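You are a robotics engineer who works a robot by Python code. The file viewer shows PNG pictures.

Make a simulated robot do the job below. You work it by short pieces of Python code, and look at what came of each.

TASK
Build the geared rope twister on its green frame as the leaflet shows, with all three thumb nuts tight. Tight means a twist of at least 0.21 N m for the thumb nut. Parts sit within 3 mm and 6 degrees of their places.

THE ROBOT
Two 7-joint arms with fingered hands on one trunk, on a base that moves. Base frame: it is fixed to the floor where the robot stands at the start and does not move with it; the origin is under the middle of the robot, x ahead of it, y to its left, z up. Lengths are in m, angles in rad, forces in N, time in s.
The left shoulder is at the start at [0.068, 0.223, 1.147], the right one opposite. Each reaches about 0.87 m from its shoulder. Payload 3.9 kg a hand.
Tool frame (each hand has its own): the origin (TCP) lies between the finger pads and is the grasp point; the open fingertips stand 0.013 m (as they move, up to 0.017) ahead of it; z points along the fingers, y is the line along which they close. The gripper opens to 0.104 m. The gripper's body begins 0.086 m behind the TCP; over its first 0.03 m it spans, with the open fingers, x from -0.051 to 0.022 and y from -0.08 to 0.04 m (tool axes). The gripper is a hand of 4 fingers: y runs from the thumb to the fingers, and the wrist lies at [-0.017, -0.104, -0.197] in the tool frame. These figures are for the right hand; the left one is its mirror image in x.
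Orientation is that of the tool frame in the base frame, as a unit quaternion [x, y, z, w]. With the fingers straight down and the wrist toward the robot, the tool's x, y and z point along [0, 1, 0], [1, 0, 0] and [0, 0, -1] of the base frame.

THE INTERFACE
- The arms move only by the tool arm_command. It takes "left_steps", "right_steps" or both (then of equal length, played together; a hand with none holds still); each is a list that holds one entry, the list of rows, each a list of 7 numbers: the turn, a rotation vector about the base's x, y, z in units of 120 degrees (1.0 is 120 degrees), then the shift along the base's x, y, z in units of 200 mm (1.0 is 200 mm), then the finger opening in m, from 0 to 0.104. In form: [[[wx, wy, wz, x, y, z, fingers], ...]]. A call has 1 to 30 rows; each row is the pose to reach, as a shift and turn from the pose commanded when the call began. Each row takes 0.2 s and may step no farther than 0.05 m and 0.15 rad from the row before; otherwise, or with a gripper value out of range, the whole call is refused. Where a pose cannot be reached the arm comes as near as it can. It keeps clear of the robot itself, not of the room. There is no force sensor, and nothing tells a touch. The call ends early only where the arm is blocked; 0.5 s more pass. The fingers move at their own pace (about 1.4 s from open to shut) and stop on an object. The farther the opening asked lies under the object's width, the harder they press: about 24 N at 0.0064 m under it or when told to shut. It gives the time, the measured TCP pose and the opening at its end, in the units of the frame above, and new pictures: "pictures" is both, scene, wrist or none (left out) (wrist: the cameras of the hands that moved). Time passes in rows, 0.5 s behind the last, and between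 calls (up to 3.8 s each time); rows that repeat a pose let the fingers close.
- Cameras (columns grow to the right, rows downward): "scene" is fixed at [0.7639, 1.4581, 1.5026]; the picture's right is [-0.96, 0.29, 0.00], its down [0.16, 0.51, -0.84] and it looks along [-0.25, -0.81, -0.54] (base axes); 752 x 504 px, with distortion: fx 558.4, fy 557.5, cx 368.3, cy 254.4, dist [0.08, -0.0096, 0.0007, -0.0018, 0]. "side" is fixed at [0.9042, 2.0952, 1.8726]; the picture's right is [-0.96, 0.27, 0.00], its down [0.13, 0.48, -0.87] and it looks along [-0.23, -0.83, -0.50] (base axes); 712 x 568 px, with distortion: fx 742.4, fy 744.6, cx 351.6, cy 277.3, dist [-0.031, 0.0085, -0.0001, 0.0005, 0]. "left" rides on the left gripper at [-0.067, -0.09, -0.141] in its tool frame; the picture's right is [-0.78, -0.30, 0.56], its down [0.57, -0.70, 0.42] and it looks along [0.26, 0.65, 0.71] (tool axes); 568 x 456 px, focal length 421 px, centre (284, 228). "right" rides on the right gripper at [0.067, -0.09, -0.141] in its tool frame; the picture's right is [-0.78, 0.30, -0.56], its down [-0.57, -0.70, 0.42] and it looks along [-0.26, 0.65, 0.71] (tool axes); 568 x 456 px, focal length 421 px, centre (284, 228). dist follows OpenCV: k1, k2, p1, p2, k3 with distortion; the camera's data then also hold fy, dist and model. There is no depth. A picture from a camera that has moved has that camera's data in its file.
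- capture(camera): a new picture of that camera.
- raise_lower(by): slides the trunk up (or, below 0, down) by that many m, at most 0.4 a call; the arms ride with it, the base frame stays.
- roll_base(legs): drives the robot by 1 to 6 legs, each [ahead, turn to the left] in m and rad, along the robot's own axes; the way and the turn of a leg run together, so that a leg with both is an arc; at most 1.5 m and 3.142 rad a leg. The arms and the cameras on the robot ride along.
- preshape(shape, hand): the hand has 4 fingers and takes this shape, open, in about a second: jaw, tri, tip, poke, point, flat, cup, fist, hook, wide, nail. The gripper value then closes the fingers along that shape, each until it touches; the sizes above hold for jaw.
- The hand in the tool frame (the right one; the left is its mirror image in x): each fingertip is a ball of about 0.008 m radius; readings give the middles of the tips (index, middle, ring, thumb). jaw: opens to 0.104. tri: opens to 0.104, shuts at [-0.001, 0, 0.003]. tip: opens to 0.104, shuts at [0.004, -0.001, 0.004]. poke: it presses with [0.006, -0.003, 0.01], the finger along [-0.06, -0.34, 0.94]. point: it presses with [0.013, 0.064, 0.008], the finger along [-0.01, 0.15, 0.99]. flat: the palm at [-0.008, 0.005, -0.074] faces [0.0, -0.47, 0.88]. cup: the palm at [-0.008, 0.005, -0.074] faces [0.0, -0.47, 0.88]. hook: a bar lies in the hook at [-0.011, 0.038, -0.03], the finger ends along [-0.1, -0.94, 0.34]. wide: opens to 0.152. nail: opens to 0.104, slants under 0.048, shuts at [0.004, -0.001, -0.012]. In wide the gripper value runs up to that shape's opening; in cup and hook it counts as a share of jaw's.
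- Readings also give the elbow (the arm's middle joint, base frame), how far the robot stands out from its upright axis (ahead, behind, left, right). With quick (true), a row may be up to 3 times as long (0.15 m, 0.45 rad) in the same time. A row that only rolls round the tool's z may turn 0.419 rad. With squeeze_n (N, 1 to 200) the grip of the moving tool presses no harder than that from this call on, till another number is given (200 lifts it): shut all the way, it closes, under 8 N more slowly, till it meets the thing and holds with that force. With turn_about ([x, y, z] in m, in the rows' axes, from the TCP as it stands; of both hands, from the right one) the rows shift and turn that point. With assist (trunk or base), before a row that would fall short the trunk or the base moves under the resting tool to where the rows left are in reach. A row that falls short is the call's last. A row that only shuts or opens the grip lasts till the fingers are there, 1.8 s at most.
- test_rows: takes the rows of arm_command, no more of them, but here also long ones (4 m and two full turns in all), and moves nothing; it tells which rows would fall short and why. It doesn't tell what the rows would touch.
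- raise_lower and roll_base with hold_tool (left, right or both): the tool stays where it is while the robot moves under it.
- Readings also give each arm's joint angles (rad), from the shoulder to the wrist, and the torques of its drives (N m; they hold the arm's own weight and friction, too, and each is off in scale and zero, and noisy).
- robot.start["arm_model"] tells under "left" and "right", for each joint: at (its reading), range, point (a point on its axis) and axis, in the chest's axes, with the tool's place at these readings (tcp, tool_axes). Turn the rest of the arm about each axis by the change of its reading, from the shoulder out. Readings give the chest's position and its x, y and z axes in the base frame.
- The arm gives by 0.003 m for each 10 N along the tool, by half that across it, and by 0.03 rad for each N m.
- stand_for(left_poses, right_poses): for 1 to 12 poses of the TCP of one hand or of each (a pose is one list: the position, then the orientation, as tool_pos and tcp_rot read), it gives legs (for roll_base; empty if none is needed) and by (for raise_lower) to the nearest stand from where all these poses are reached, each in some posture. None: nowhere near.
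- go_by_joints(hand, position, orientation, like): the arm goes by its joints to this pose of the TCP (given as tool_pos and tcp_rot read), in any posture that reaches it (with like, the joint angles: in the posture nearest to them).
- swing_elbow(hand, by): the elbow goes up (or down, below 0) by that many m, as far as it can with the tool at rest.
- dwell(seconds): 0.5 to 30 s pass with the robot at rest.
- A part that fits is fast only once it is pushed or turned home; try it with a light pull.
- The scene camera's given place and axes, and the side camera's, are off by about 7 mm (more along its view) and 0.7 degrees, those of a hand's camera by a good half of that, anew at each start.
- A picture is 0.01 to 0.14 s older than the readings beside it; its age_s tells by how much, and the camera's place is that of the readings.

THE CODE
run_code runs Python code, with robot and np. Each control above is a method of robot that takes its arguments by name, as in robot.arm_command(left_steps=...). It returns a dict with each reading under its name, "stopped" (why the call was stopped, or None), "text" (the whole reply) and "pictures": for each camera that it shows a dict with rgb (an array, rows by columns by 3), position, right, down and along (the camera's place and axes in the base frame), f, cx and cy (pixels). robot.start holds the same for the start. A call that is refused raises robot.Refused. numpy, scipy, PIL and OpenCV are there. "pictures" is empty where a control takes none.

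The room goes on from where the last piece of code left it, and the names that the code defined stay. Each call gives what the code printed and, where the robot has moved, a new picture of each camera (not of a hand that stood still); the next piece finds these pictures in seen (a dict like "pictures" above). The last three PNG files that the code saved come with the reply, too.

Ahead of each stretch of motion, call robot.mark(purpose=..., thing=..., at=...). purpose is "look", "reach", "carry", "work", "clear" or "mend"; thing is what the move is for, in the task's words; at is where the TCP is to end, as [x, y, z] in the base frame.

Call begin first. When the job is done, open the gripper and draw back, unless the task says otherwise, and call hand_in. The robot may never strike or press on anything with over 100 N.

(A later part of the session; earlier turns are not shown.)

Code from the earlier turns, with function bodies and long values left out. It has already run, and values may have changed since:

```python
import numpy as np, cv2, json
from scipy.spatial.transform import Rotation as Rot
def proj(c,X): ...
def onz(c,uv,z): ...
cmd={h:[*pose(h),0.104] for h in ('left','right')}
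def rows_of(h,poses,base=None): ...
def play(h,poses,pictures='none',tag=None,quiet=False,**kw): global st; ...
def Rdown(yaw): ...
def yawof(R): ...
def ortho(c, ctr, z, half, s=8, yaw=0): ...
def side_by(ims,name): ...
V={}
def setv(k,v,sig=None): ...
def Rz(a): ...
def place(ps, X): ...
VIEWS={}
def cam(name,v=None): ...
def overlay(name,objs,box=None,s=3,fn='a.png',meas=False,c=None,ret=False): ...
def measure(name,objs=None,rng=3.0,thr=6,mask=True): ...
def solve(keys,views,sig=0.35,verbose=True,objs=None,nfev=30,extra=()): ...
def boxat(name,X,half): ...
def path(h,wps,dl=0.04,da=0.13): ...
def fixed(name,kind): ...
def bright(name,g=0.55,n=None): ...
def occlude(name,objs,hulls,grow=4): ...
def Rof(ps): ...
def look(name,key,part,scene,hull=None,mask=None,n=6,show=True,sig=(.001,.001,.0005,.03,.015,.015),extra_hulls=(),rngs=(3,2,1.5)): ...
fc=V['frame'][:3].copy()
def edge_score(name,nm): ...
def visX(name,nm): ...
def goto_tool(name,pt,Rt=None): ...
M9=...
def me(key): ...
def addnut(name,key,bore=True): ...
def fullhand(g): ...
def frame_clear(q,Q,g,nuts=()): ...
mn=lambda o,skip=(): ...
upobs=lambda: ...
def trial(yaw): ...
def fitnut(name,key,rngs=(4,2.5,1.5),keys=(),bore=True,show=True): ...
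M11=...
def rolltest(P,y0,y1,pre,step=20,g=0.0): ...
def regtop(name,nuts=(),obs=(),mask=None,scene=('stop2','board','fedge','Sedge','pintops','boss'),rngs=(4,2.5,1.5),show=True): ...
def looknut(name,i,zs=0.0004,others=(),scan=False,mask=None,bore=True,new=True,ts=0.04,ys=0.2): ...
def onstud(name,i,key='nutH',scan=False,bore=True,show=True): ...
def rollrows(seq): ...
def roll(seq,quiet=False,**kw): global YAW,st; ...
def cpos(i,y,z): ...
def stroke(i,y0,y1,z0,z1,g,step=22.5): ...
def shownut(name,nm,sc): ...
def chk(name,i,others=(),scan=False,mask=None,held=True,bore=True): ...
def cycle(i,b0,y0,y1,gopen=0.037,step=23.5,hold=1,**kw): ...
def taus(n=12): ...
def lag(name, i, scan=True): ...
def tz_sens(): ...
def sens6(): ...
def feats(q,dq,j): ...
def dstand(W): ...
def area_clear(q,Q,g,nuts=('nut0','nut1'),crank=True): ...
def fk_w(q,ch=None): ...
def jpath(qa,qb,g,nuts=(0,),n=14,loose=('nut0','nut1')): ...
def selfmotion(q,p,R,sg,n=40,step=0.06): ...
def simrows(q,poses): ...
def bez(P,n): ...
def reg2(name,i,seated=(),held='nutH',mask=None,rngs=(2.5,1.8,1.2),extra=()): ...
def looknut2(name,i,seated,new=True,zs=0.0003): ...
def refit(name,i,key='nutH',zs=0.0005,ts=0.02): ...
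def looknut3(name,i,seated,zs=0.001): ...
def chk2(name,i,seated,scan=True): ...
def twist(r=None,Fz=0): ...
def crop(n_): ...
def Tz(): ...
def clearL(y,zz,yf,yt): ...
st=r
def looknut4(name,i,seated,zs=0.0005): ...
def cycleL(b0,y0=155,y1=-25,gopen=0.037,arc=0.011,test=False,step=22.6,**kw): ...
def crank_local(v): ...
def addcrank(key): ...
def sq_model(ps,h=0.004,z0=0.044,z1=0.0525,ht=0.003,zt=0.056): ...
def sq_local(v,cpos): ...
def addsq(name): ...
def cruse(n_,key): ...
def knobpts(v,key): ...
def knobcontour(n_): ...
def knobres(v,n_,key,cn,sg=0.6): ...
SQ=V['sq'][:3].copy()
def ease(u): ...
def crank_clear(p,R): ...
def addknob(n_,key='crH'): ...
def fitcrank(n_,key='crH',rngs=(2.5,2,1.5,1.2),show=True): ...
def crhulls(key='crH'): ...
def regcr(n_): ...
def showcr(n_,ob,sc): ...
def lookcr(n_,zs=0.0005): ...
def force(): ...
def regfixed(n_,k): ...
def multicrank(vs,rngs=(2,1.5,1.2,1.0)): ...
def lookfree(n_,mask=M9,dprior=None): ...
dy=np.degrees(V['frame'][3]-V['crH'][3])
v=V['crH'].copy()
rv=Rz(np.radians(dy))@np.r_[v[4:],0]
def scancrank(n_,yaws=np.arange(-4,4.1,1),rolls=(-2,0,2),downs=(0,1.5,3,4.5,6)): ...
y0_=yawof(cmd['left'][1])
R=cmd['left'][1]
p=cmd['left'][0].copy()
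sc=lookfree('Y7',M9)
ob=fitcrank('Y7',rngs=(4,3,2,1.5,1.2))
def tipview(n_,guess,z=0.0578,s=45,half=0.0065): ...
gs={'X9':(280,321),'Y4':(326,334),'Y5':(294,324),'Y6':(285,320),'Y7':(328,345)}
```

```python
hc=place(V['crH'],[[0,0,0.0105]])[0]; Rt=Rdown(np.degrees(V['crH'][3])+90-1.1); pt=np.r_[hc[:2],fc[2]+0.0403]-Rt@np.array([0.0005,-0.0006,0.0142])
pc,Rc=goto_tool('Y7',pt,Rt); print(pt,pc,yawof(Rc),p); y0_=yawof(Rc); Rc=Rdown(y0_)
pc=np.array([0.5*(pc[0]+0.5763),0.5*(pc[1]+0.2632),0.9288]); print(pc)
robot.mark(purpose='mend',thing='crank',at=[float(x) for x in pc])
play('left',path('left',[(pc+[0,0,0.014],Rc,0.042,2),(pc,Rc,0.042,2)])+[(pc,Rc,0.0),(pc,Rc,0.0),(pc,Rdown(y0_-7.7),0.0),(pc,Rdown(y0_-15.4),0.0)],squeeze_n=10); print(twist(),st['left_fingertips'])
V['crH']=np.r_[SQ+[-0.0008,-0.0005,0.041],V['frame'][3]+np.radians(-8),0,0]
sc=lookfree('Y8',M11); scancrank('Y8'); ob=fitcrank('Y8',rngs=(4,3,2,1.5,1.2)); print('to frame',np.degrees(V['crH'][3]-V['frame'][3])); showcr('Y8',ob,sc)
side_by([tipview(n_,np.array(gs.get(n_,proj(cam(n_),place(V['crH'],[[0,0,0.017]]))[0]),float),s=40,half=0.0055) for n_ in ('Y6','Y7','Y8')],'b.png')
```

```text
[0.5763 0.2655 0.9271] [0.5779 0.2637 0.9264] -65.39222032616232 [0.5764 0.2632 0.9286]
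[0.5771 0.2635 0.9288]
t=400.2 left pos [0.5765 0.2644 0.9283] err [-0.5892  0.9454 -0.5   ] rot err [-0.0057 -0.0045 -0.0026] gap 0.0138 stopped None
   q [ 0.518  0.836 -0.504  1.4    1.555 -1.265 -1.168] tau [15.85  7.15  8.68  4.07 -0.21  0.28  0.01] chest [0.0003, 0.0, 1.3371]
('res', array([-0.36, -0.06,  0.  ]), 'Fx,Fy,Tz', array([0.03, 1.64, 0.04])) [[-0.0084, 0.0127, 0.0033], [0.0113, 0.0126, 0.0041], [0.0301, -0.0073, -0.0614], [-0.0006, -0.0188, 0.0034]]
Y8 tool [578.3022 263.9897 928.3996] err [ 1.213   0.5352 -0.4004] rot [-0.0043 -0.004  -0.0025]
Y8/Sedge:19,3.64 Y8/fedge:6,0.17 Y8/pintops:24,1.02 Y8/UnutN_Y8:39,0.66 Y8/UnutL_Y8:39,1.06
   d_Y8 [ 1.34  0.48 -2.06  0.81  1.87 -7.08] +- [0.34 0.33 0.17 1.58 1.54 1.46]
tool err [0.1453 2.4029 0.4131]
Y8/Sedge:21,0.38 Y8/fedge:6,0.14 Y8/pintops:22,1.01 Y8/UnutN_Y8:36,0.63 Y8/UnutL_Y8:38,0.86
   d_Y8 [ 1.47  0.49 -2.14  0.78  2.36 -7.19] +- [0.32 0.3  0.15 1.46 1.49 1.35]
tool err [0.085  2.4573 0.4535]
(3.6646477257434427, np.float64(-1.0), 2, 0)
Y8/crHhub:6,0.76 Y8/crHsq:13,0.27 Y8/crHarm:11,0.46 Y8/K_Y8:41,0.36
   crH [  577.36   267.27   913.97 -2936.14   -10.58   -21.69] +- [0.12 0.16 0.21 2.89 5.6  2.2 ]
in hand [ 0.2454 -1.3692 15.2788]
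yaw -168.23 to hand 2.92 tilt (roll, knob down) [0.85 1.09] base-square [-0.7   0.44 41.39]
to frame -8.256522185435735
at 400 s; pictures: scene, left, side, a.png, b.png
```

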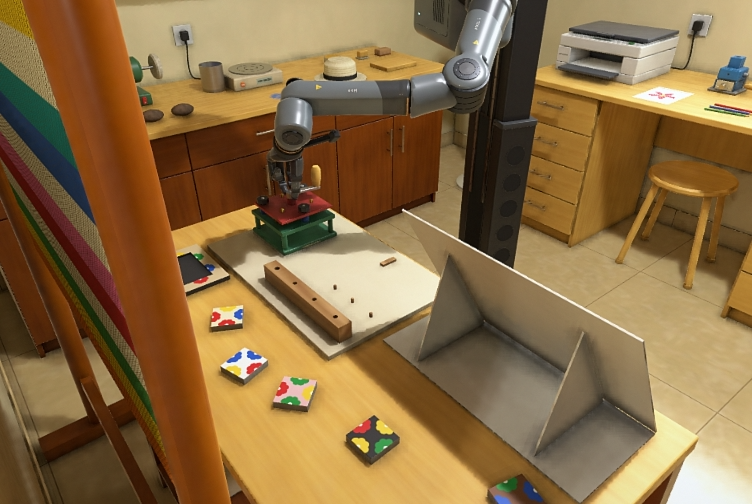

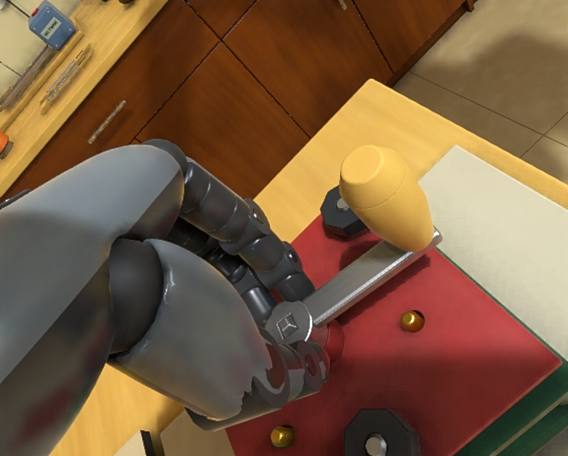

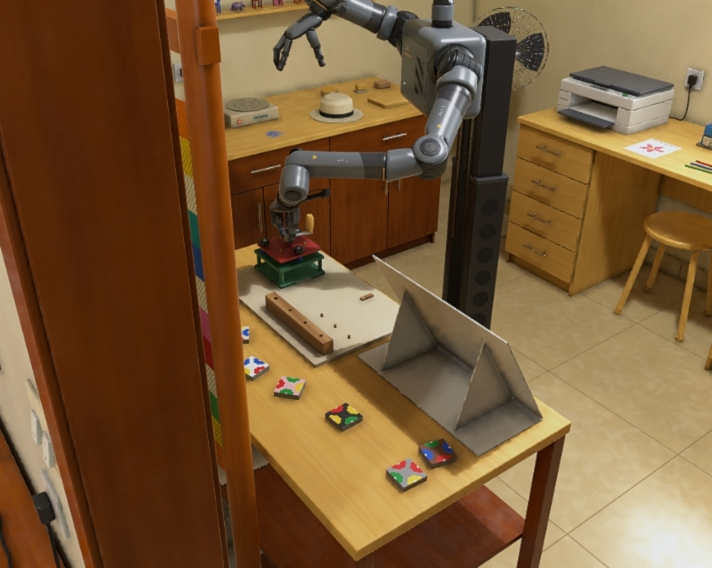

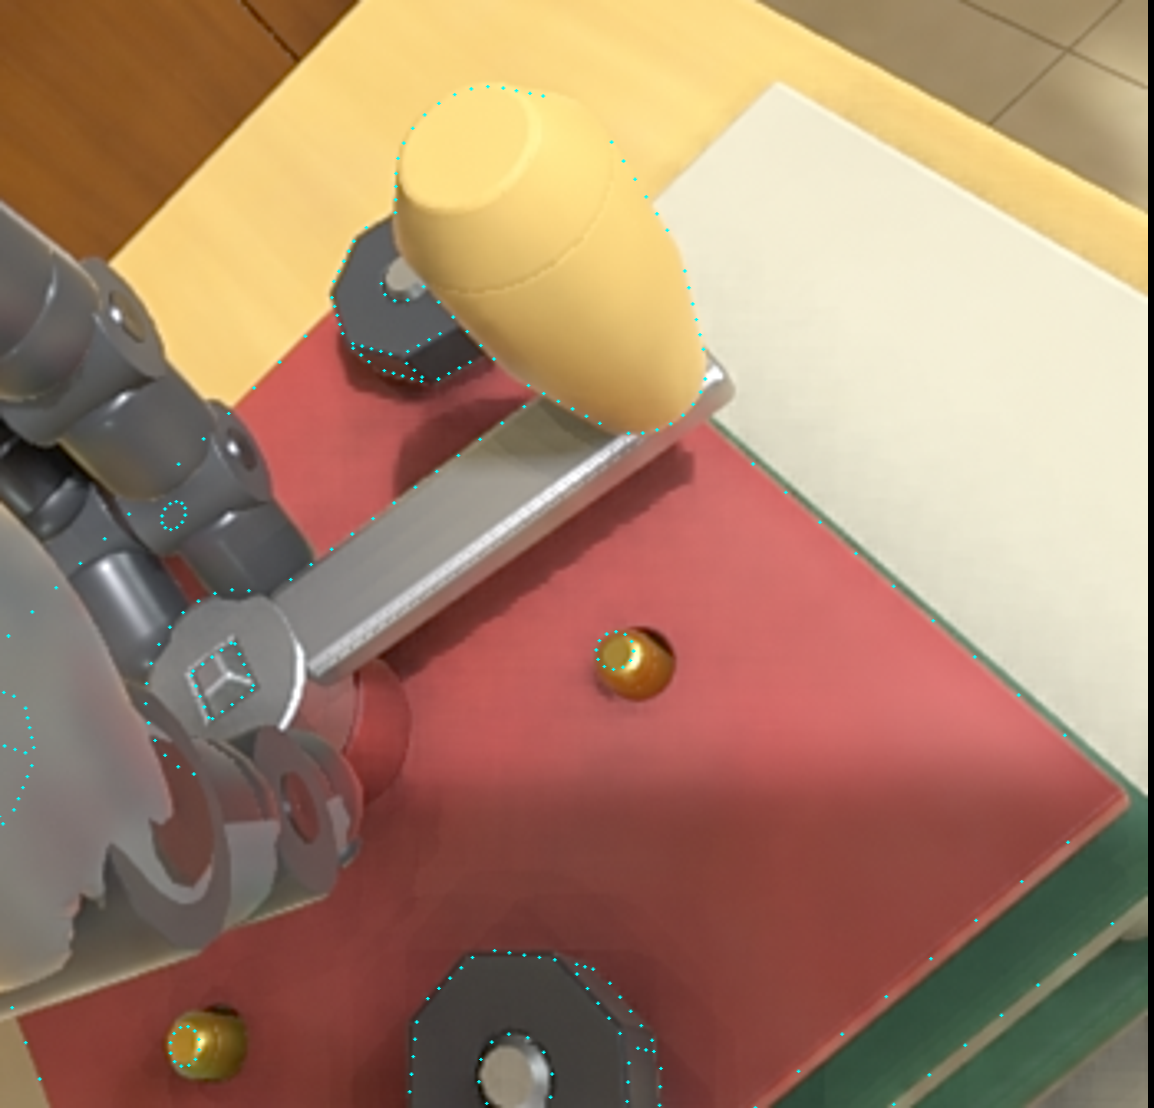

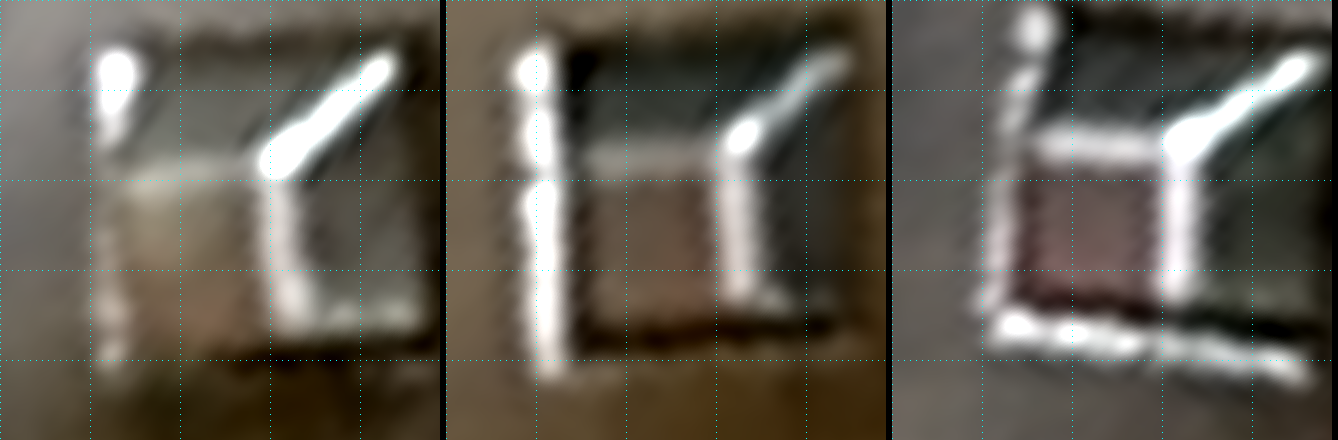

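```python
p=cmd['left'][0].copy()+[0,-0.0004,-0.0008]; R=Rdown(yawof(cmd['left'][1])+5.0)
play('left',[(p,R,0.0)],squeeze_n=10)
robot.mark(purpose='clear',thing='crank',at=[float(x) for x in p+[0,0,0.045]])
play('left',[(p,R,0.048),(p+[0,0,0.015],R,0.05),(p+[0,0,0.045],R,0.052)])
V['crH']=np.r_[SQ+[-0.001,0,0.041],V['frame'][3],0,0]
sc=lookfree('Y9',M9); scancrank('Y9'); ob=fitcrank('Y9',rngs=(4,3,2,1.5,1.2)); print('to frame',np.degrees(V['crH'][3]-V['frame'][3])); showcr('Y9',ob,sc)
regfixed('S27','scene'); regfixed('D27','side'); setv('crH',V['crH'],[.001,.001,.001,.1,.1,.1]); multicrank(['Y9','S27','D27'])
side_by([tipview(n_,np.array(gs.get(n_,proj(cam(n_),place(V['crH'],[[0,0,0.017]]))[0]),float),s=40,half=0.0055) for n_ in ('X9','Y7','Y9')],'b.png')
```

```text
t=400.8 left pos [0.576  0.2645 0.9284] err [-1.0892  1.4454  0.4   ] rot err [-0.0052 -0.0067  0.0007] gap 0.0131 stopped None
   q [ 0.483  0.848 -0.494  1.447  1.524 -1.21  -1.073] tau [13.85  7.76  8.71  4.18 -0.31  0.3   0.  ] chest [-0.0005, 0.0, 1.3372]
t=403.1 left pos [0.578  0.2639 0.9723] err [ 0.9108  0.8454 -0.7   ] rot err [-0.0032 -0.0065 -0.0012] gap 0.0508 stopped None
   q [ 0.494  0.902 -0.452  1.536  1.546 -1.264 -1.   ] tau [14.81  7.39  9.08  3.85  0.03  0.31 -0.05] chest [-0.0006, -0.0002, 1.3371]
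Y9 tool [579.1124 263.4718 972.1756] err [ 2.0232  0.4172 -0.8244] rot [-0.0058 -0.0059 -0.0038]
Y9/Sedge:28,0.55 Y9/fedge:14,0.07 Y9/pintops:36,1.41 Y9/UnutN_Y9:36,0.69 Y9/UnutL_Y9:27,1.79
   d_Y9 [ 2.96  0.8  -1.13  3.4   1.61 -5.14] +- [0.41 0.44 0.21 1.69 1.63 1.44]
tool err [ 0.0174  2.5246 -1.911 ]
Y9/Sedge:28,0.51 Y9/fedge:14,0.09 Y9/pintops:36,1.06 Y9/UnutN_Y9:33,0.74 Y9/UnutL_Y9:24,0.86
   d_Y9 [ 3.09  0.96 -1.22  3.08  2.19 -4.53] +- [0.39 0.43 0.21 1.67 1.55 1.45]
tool err [-0.0249  2.6543 -1.9287]
(4.134603423143581, np.float64(-4.0), 2, 1.5)
Y9/crHhub:13,0.19 Y9/crHsq:19,0.93 Y9/crHarm:12,0.30 Y9/K_Y9:45,0.56
   crH [  577.41   267.4    913.45 -2851.17    17.82   -47.92] +- [0.16 0.15 0.28 2.9  5.02 2.99]
in hand [ 0.1869 -1.8324 57.6212]
yaw -163.36 to hand 2.68 tilt (roll, knob down) [-0.19  2.92] base-square [-0.66  0.57 40.87]
to frame -3.3884302726767577
S27/Sedge:42,0.20 S27/fedge:52,0.18 S27/UnutF_S27:61,0.54 S27/UnutL_S27:61,0.26
   d_S27 [ 1.65  1.   -0.13 -0.01 -0.01 -0.05] +- [0.45 0.42 0.96 0.3  0.3  0.3 ]
D27/Sedge:26,0.13 D27/fedge:46,0.15 D27/UnutF_D27:51,0.67 D27/UnutL_D27:67,0.43
   d_D27 [ 1.56  1.36 -0.1   0.02 -0.04 -0.02] +- [0.66 0.64 0.99 0.29 0.29 0.3 ]
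Y9/crHhub:13,0.28 Y9/crHsq:17,0.85 Y9/crHarm:12,0.34 Y9/K_Y9:45,0.54 S27/K_S27:47,0.23 D27/K_D27:47,0.34
   crH [  577.45   267.42   913.43 -2850.99    18.97   -48.29] +- [0.11 0.14 0.21 2.9  4.26 2.53]
to frame -3.38 tilt (roll, knob down) [-0.25  2.96] base [-0.62  0.59 40.86]
at 403 s; pictures: scene, left, side, a.png, b.png
```

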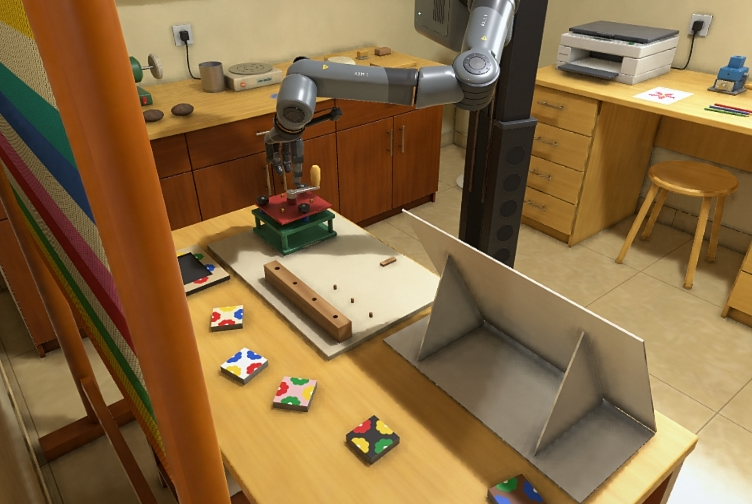

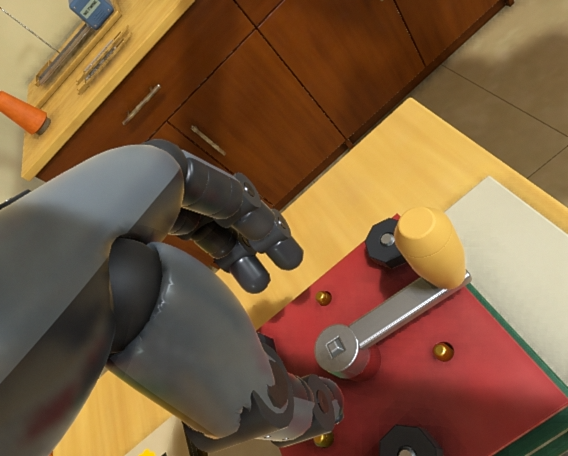

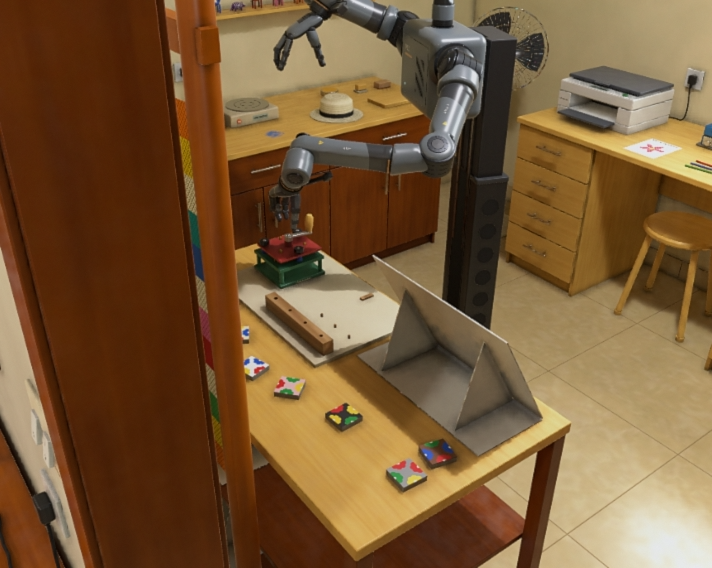

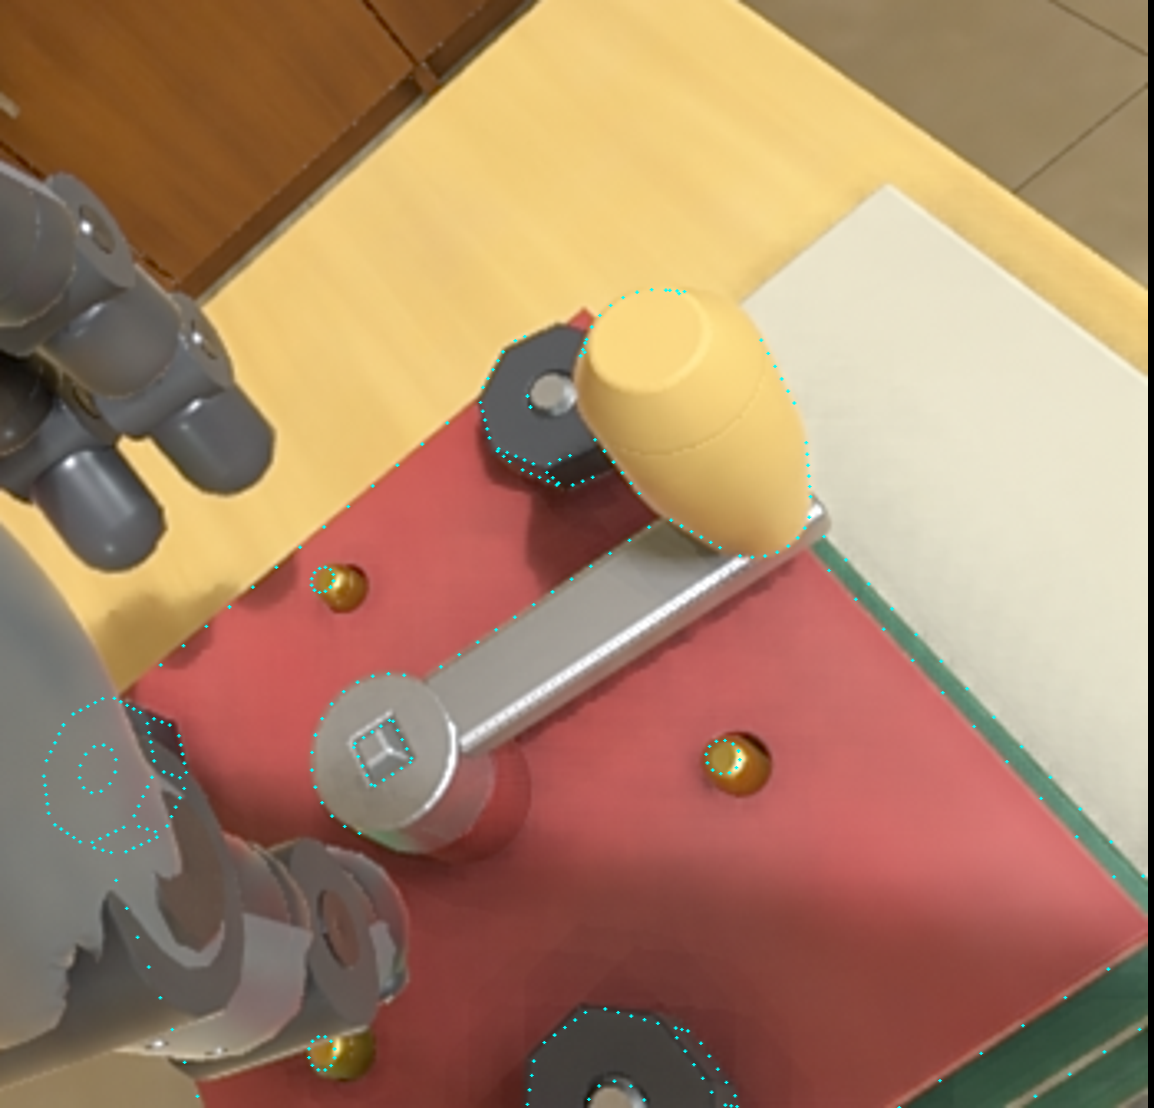

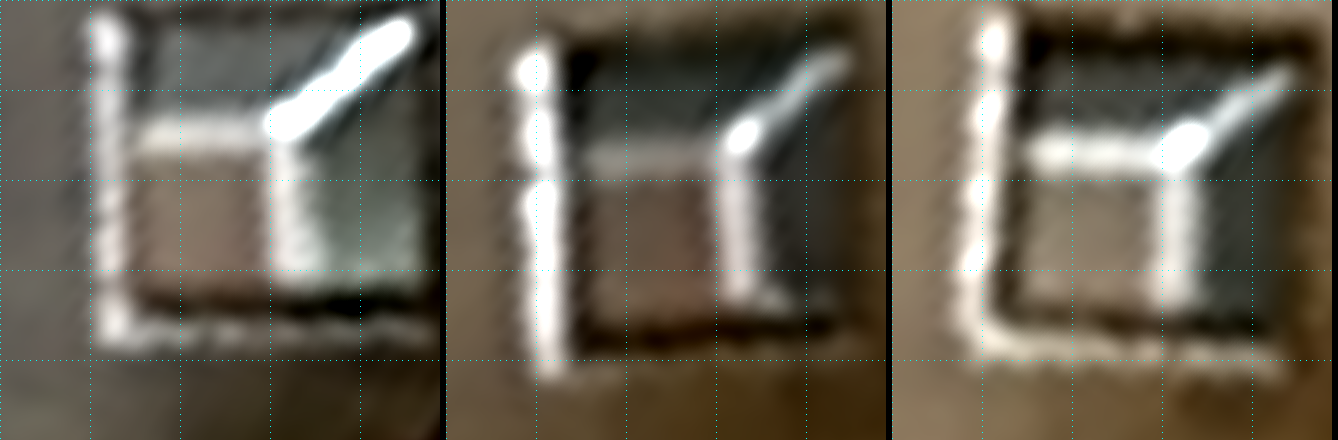

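```python
p0_=cmd['left'][0].copy(); y0_=yawof(cmd['left'][1]); pe=np.array([0.47,0.33,1.12]); n=7
P=bez([p0_,p0_+[0,0,0.11],pe],n)
poses=[(P[k],Rdown(y0_+(-45-y0_)*np.clip((k-1)/5,0,1)),0.052+(0.104-0.052)*min(1,(k+1)/4)) for k in range(n)]
tr=robot.test_rows(left_steps=rows_of('left',poses))['text']; print(tr)
robot.mark(purpose='clear',thing='rope twister',at=[float(x) for x in pe])
if 'every row is in reach' in tr: play('left',poses)
robot.dwell(seconds=3)
regfixed('S28','scene'); regfixed('D28','side'); setv('crH',V['crH'],[.0003,.0003,.0003,.05,.05,.05]); multicrank(['S28','D28'])
C=fc+[-0.01,0,0.02]
side_by([overlay(n_,[],boxat(n_,C,58),7,ret=True) for n_ in ('S28','D28')],'a.png')
A=VIEWS['S27']['img']; B=VIEWS['S28']['img']; x0,y0,x1,y1=boxat('S28',C,58)
S0=robot.start['pictures']['scene']['rgb'].astype(np.float32)
side_by([S0.astype(np.uint8),B.clip(0,255).astype(np.uint8)],'b.png')
```

```text
every row is in reach
left fingertips at the last pose, as now bent (base frame): [[0.486, 0.3, 1.116], [0.501, 0.314, 1.116], [0.486, 0.357, 1.174], [0.446, 0.355, 1.117]]
t=405.4 left pos [0.4707 0.3308 1.1206] err [0.7 0.8 0.6] rot err [-0.0026  0.0011 -0.004 ] gap 0.0948 stopped None
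   q [-0.18   1.344  0.223  2.197  1.604 -1.114 -0.3  ] tau [ 7.21  8.23  9.94  1.7  -0.51  0.66 -0.03] chest [-0.0006, -0.0011, 1.3369]
S28/Sedge:37,0.19 S28/fedge:53,0.17 S28/UnutF_S28:63,0.52 S28/UnutL_S28:62,0.41
   d_S28 [ 1.68  1.05 -0.24 -0.01 -0.02 -0.05] +- [0.45 0.42 0.96 0.3  0.3  0.3 ]
D28/Sedge:26,0.20 D28/fedge:47,0.15 D28/UnutF_D28:48,0.61 D28/UnutL_D28:56,0.56
   d_D28 [ 1.6   1.36 -0.09  0.02 -0.04 -0.02] +- [0.66 0.64 0.99 0.29 0.29 0.3 ]
S28/K_S28:48,0.19 D28/K_D28:47,0.37
   crH [  577.48   267.42   913.43 -2843.25    29.38   -49.78] +- [ 0.28  0.3   0.29 22.54 32.55 12.16]
to frame -2.93 tilt (roll, knob down) [-0.77  3.22] base [-0.59  0.59 40.85]
at 410 s; pictures: scene, left, side, a.png, b.png
```

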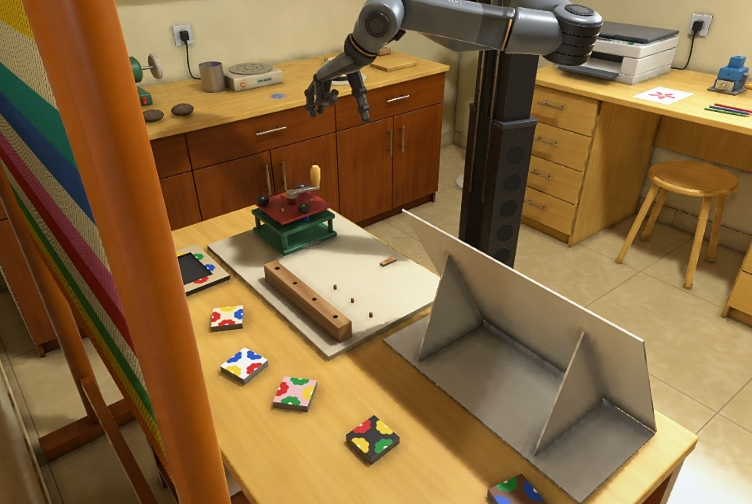

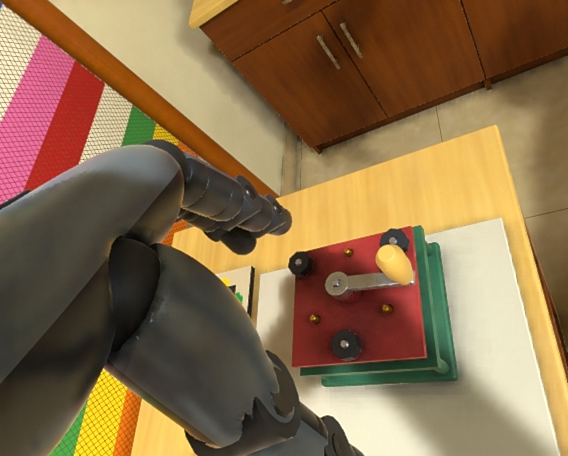

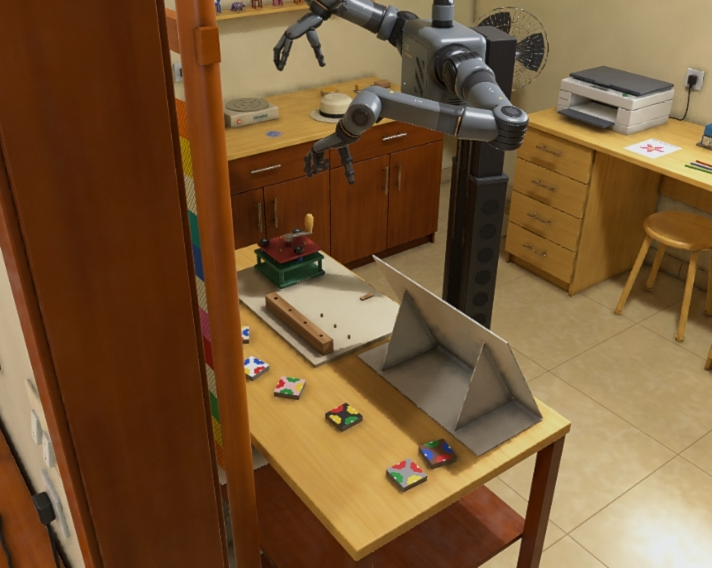

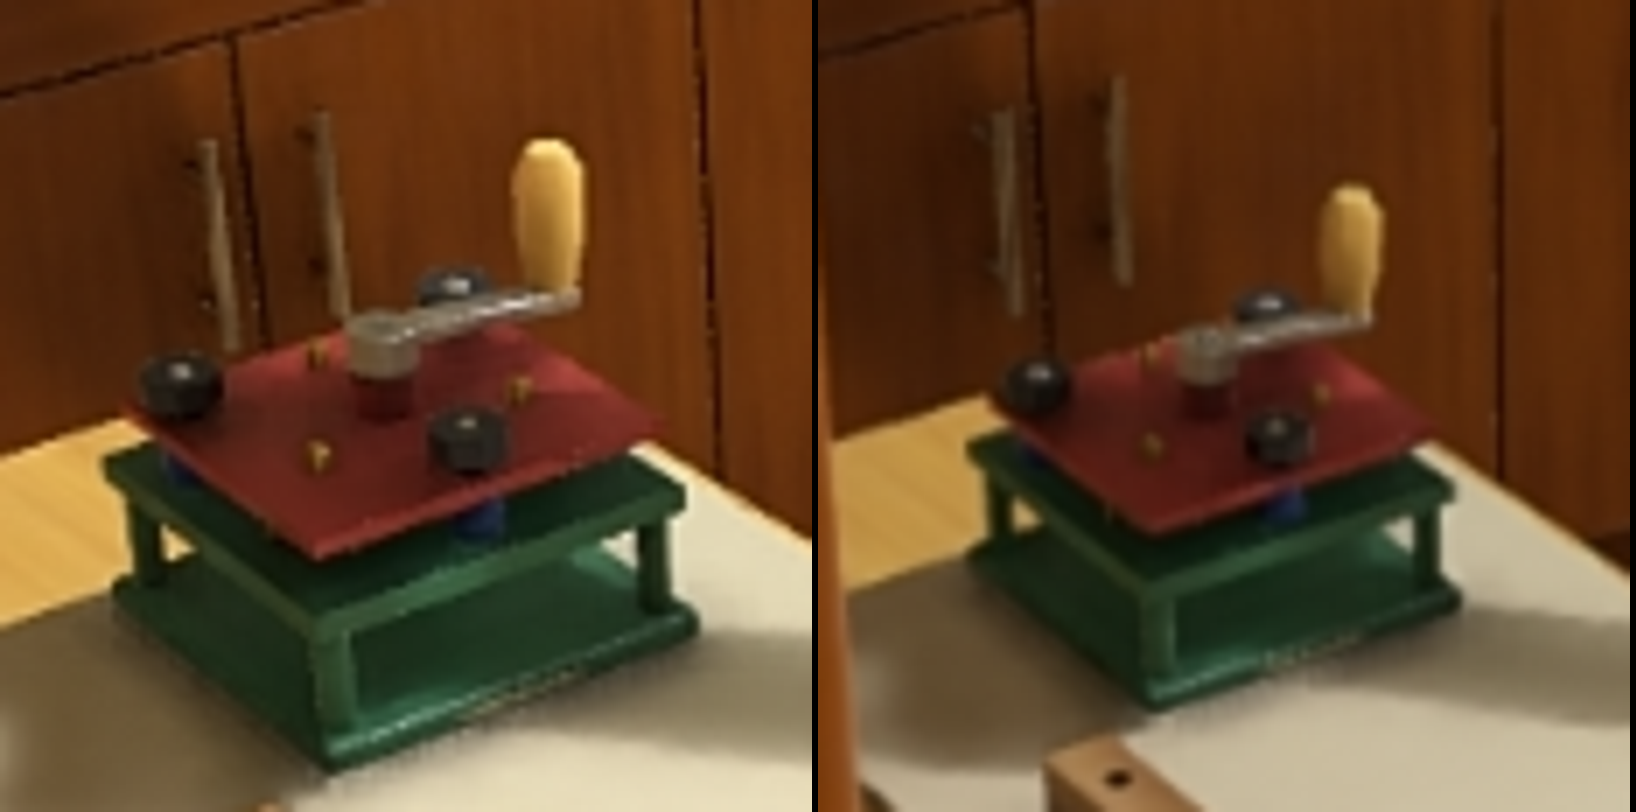

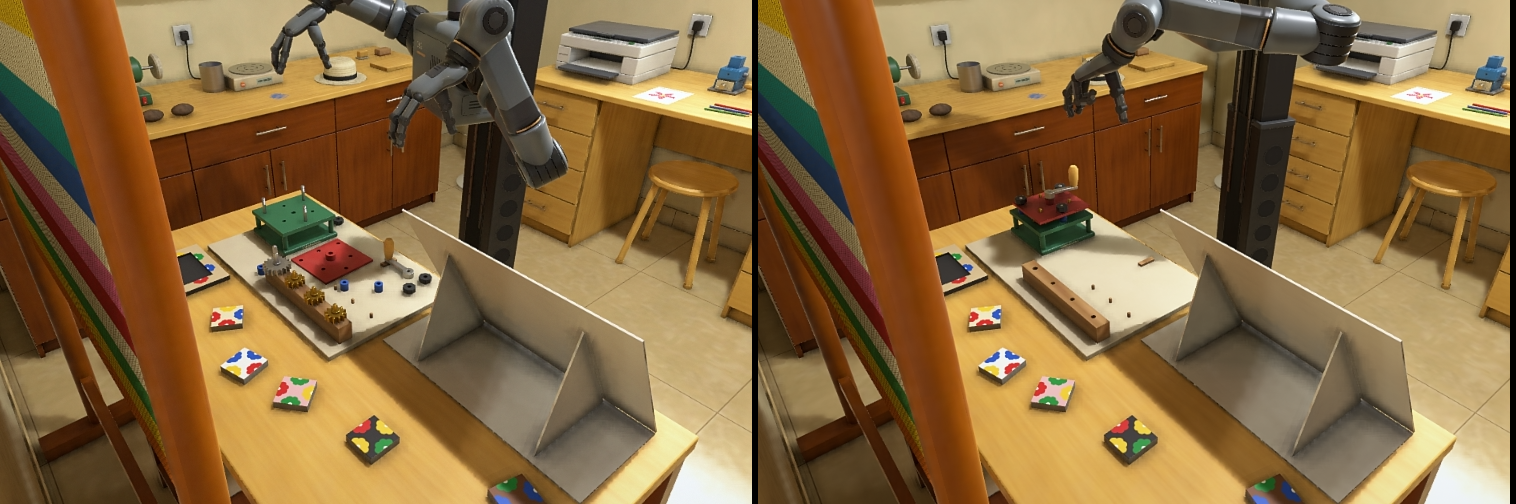

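```python
look('Z1',None,None,[],None,M9); VIEWS['Z1']['mask']=np.zeros_like(M9); VIEWS['Z1']['mask'][:,:288]=1
setv('d_Z1',np.array([0.002,0.001,-0.001,0,0,-0.007]),[.003,.003,.001,.003,.003,.006]); ex=crhulls()
for rg in ((4,3),(2,1.5)): sc=reg2('Z1',None,['nutN','nutF','nutL'],held=None,mask=VIEWS['Z1']['mask'],extra=ex,rngs=rg)
for k in ('nutN','nutF','nutL'):
    v=V[k].copy(); setv('tmp',v,[.0007,.0007,.0007,.3,.005,.005])
    for rg in (2,1.5,1.2):
        nm=addnut('Z1','tmp'); u0=VIEWS['Z1']['use'][nm].copy(); occlude('Z1',[nm],ex,2); VIEWS['Z1']['use'][nm]&=u0; measure('Z1',[nm],rng=rg,thr=2); solve(['tmp'],['Z1'],objs=[nm],verbose=False,nfev=8)
    print(k,'turned',np.degrees(V['tmp'][3]-v[3]).round(1),'base',round((V['tmp'][2]-fc[2])*1000,1))
setv('crH',V['crH'],[.001,.001,.001,.1,.1,.1]); multicrank(['Z1','S28','D28'])
side_by([overlay('Z1',[],(275,205,475,400),5,ret=True,c=bright('Z1',0.8))],'a.png')
```

```text
Z1 tool [ 472.2229  331.2345 1120.3722] err [2.2229 1.2345 0.3722] rot [-0.0041 -0.0006 -0.0043]
Z1/Sedge:53,0.66 Z1/fedge:48,0.41 Z1/pintops:33,0.57 Z1/UnutN_Z1:49,0.34 Z1/UnutF_Z1:86,0.35 Z1/UnutL_Z1:86,0.96
   d_Z1 [ 0.35  1.04 -2.1   4.21 -0.12 -3.92] +- [0.88 0.93 0.33 2.03 1.91 1.44]
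tool err [0.4383 3.3988 1.1026]
Z1/Sedge:47,0.43 Z1/fedge:46,0.33 Z1/pintops:36,0.53 Z1/UnutN_Z1:52,0.33 Z1/UnutF_Z1:83,0.32 Z1/UnutL_Z1:82,0.86
   d_Z1 [ 0.45  1.11 -2.28  4.01  0.06 -3.96] +- [0.85 0.91 0.32 1.99 1.85 1.39]
tool err [0.2801 3.4579 1.1722]
nutN turned 3.4 base 24.5
nutF turned 4.7 base 24.4
nutL turned 8.8 base 24.7
Z1/K_Z1:47,0.29 Z1/crHhub:16,0.15 Z1/crHsq:15,0.51 Z1/crHarm:9,0.28 S28/K_S28:46,0.27 D28/K_D28:45,0.29
   crH [  577.43   267.53   913.91 -2853.22    62.58   -55.33] +- [0.17 0.19 0.28 4.56 6.46 3.42]
to frame -3.51 tilt (roll, knob down) [-2.54  4.06] base [-0.63  0.7  41.33]
at 413 s; pictures: a.png
```

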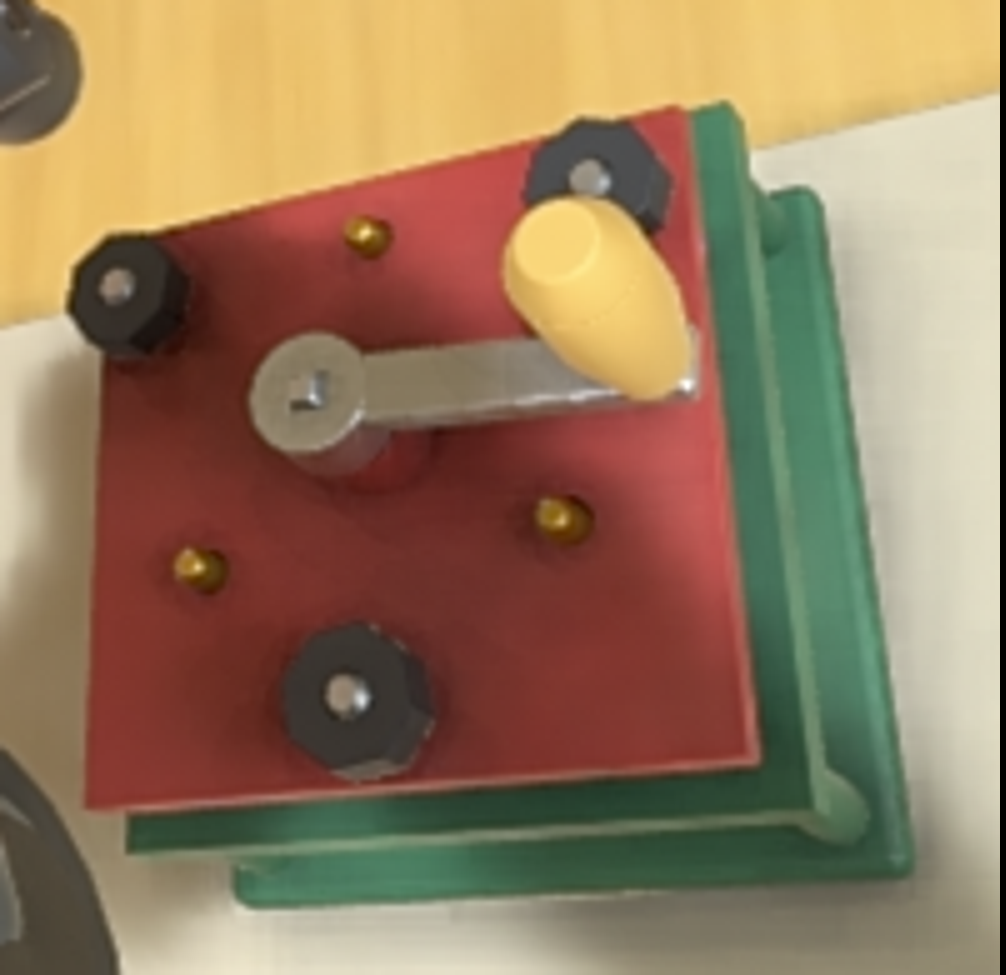

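```python
def nutang(n_,k):
    w=VIEWS[n_]; v=V[k].copy(); H,W=w['img'].shape[:2]; u=proj(cam(n_),v[:3]+[0,0,0.015])[0]
    if not(5<u[0]<W-5 and 5<u[1]<H-5) or w['mask'][int(u[1]),int(u[0])]: return None
    ex=crhulls() if w['s']['time']>377 else []
    setv('tmp',v+[0,0,0,np.radians(3),0,0],[.001,.001,.0007,.3,.005,.005])
    for rg in (3,2,1.5,1.2):
        nm=addnut(n_,'tmp',False); u0=w['use'][nm].copy(); occlude(n_,[nm],ex,2); w['use'][nm]&=u0; measure(n_,[nm],rng=rg,thr=3)
        if nm not in w['meas']: return None
        solve(['tmp'],[n_],objs=[nm],verbose=False,nfev=8)
    n=len(w['meas'][nm][0]); w['meas'].pop(nm); return round(float(np.degrees(V['tmp'][3]-v[3])),1),n
for n_ in ('T1','T5','T7','T9','U1','U2','U3','U8','V7','V8','V9','W1','W30','W4','W5','X7','Y3','Y4','Y7','Y8','Y9','Z1'):
    t=VIEWS[n_]['s']['time']; print(n_,t,[nutang(n_,k) if t>t0 else None for k,t0 in (('nutN',0),('nutF',294),('nutL',367))])
regfixed('S29','scene'); regfixed('D29','side')
def knobcen(n_):
    img=VIEWS[n_]['img']; u=proj(cam(n_),knobpts(V,'crH')); x0,y0=(u.min(0)-4).astype(int); x1,y1=(u.max(0)+5).astype(int); y1-=10
    g=img[y0:y1,x0:x1,1]; g=np.clip((g-np.percentile(g,20))/(np.percentile(g,80)-np.percentile(g,20))*2-0.5,0,1); ys,xs=np.mgrid[y0:y1,x0:x1]; return (xs*g).sum()/g.sum(),(ys*g).sum()/g.sum(),g.sum()
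for n_ in ('S27','S28','S29','D27','D28','D29'): print(n_,np.round(knobcen(n_),2))
side_by([overlay('Z1',['K_Z1',visX('Z1','crHhub'),'crHsq',visX('Z1','crHarm')],(315,235,425,310),10,ret=True,c=bright('Z1',0.8))],'a.png')
```

```text
T1 231.5 [(0.2, 63), None, None]
T5 242.2 [(-1.0, 42), None, None]
T7 243.6 [(1.3, 60), None, None]
T9 247.4 [(0.8, 72), None, None]
U1 254.6 [(0.7, 70), None, None]
U2 261.9 [(0.7, 74), None, None]
U3 276.5 [(0.8, 73), None, None]
U8 293.2 [(-0.1, 42), None, None]
V7 312.1 [(1.4, 67), (2.4, 70), None]
V8 318.4 [(1.1, 67), (2.0, 70), None]
V9 337.9 [(1.2, 67), (2.1, 70), None]
W1 357.6 [(2.6, 67), (4.5, 71), None]
W30 364.0 [None, (4.5, 63), None]
W4 365.1 [None, (1.9, 67), None]
W5 366.0 [(2.0, 38), (2.1, 62), None]
X7 381.4 [(1.8, 30), None, None]
Y3 386.4 [(0.5, 34), None, (7.3, 38)]
Y4 390.3 [(2.4, 35), None, None]
Y7 397.0 [(0.9, 35), None, None]
Y8 400.2 [(0.4, 41), None, (8.2, 36)]
Y9 403.1 [(2.0, 41), None, None]
Z1 405.4 [(3.2, 35), (4.9, 68), (8.6, 65)]
S29/Sedge:37,0.18 S29/fedge:53,0.19 S29/UnutF_S29:63,0.55 S29/UnutL_S29:62,0.38
   d_S29 [ 1.68  1.07 -0.22 -0.01 -0.02 -0.05] +- [0.45 0.42 0.96 0.3  0.3  0.3 ]
D29/Sedge:25,0.19 D29/fedge:47,0.13 D29/UnutF_D29:48,0.69 D29/UnutL_D29:56,0.61
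   d_D29 [ 1.6   1.37 -0.08  0.02 -0.04 -0.02] +- [0.66 0.64 0.99 0.29 0.29 0.3 ]
S27 [315.54 172.41 132.64]
S28 [315.35 172.52 138.36]
S29 [315.35 172.52 138.4 ]
D27 [309.24 219.36  94.39]
D28 [309.1  219.47  97.62]
D29 [309.09 219.47  97.77]
at 417 s; pictures: a.png
```

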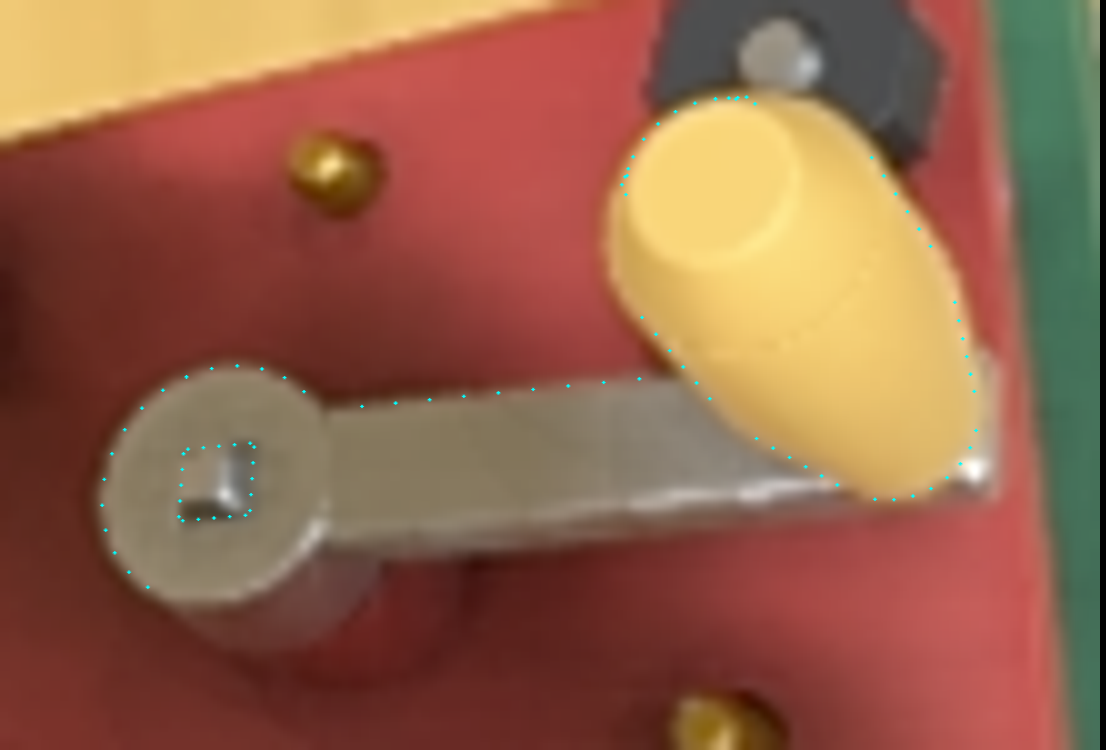

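```python
setv('crH',np.r_[SQ+[-0.0006,0.0006,0.0409],V['frame'][3]-np.radians(3.4),0.02,-0.05],[.001,.001,.001,.1,.1,.1])
vs=['Y9','Z1','S29','D29']
for rg in (2,1.5,1.2,1.0):
    ob=[]
    for n_ in vs:
        o2=[addknob(n_)]
        if n_[0] not in 'SD': cruse(n_,'crH'); o2+=addcrank('crH')[:3]
        measure(n_,o2,rng=rg,thr=2); ob+=o2
    solve(['crH','d_Z1','d_Y9'],vs,verbose=rg==1.0,nfev=8,objs=ob+['Sedge','fedge','UnutF_Z1','UnutN_Z1','UnutN_Y9'])
rv=Rot.from_matrix(Rz(V['frame'][3]).T@Rof(V['crH'])).as_rotvec(); print(np.degrees(rv).round(2),'total',np.degrees(np.linalg.norm(rv)).round(2),'base',((V['crH'][:3]-fc)*1000).round(1))
print(robot.dwell(seconds=0.5)['left_finger_gap'])
```

```text
Y9/Sedge:28,0.44 Y9/fedge:14,0.17 Y9/UnutN_Y9:33,0.69 Y9/crHhub:14,0.37 Y9/crHsq:17,0.85 Y9/crHarm:12,0.86 Y9/K_Y9:46,0.43 Z1/Sedge:47,0.42 Z1/fedge:46,0.30 Z1/UnutN_Z1:52,0.35 Z1/UnutF_Z1:83,0.32 Z1/K_Z1:39,0.36 Z1/crHhub:16,0.30 Z1/crHsq:16,0.56 Z1/crHarm:9,0.07 S29/Sedge:37,0.18 S29/fedge:53,0.19 S29/K_S29:47,0.35 D29/Sedge:25,0.19 D29/fedge:47,0.13 D29/K_D29:45,0.28
   crH [  577.58   267.32   913.34 -2852.7     40.36   -52.31] +- [0.12 0.14 0.23 2.65 4.29 2.39]
   d_Z1 [-0.26  2.59 -2.36  0.95 -1.41 -2.62] +- [0.78 0.82 0.34 1.77 1.73 1.5 ]
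   d_Y9 [ 3.19  0.15 -1.1   5.57  2.1  -6.54] +- [0.37 0.41 0.22 1.6  1.55 1.47]
[-1.26  3.57 -3.47] total 5.14 base [-0.7  0.4 40.8]
0.0952
at 420 s; pictures: scene, side
```

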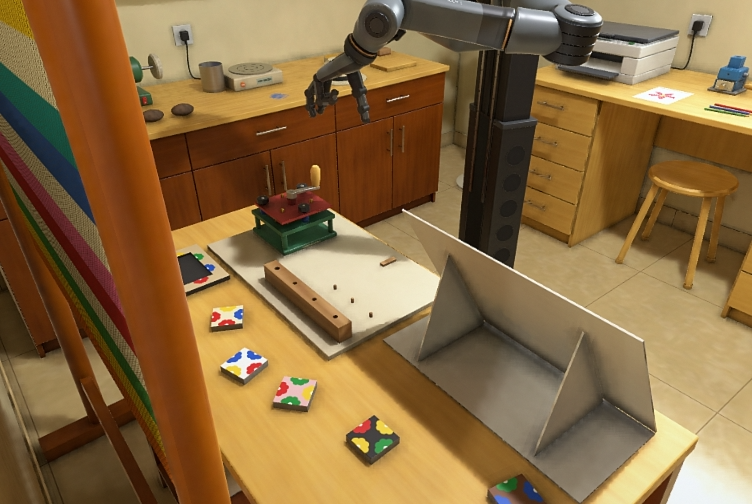

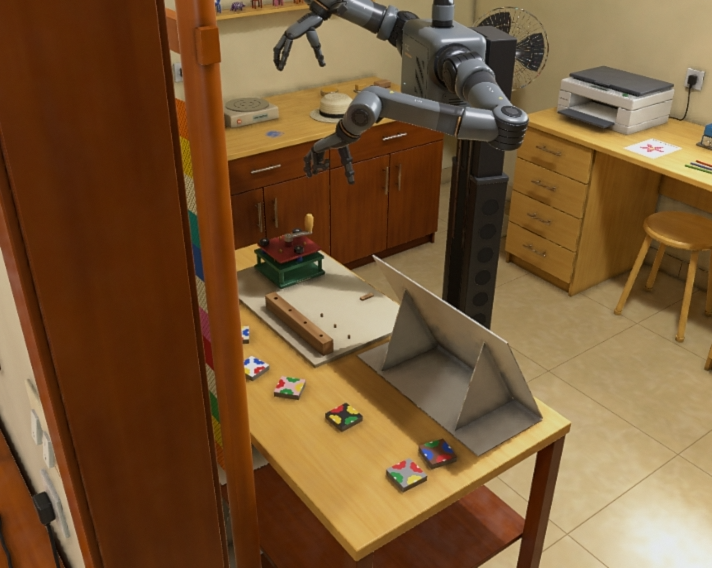

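Request:
hand_in()

```text
Handed in.
```

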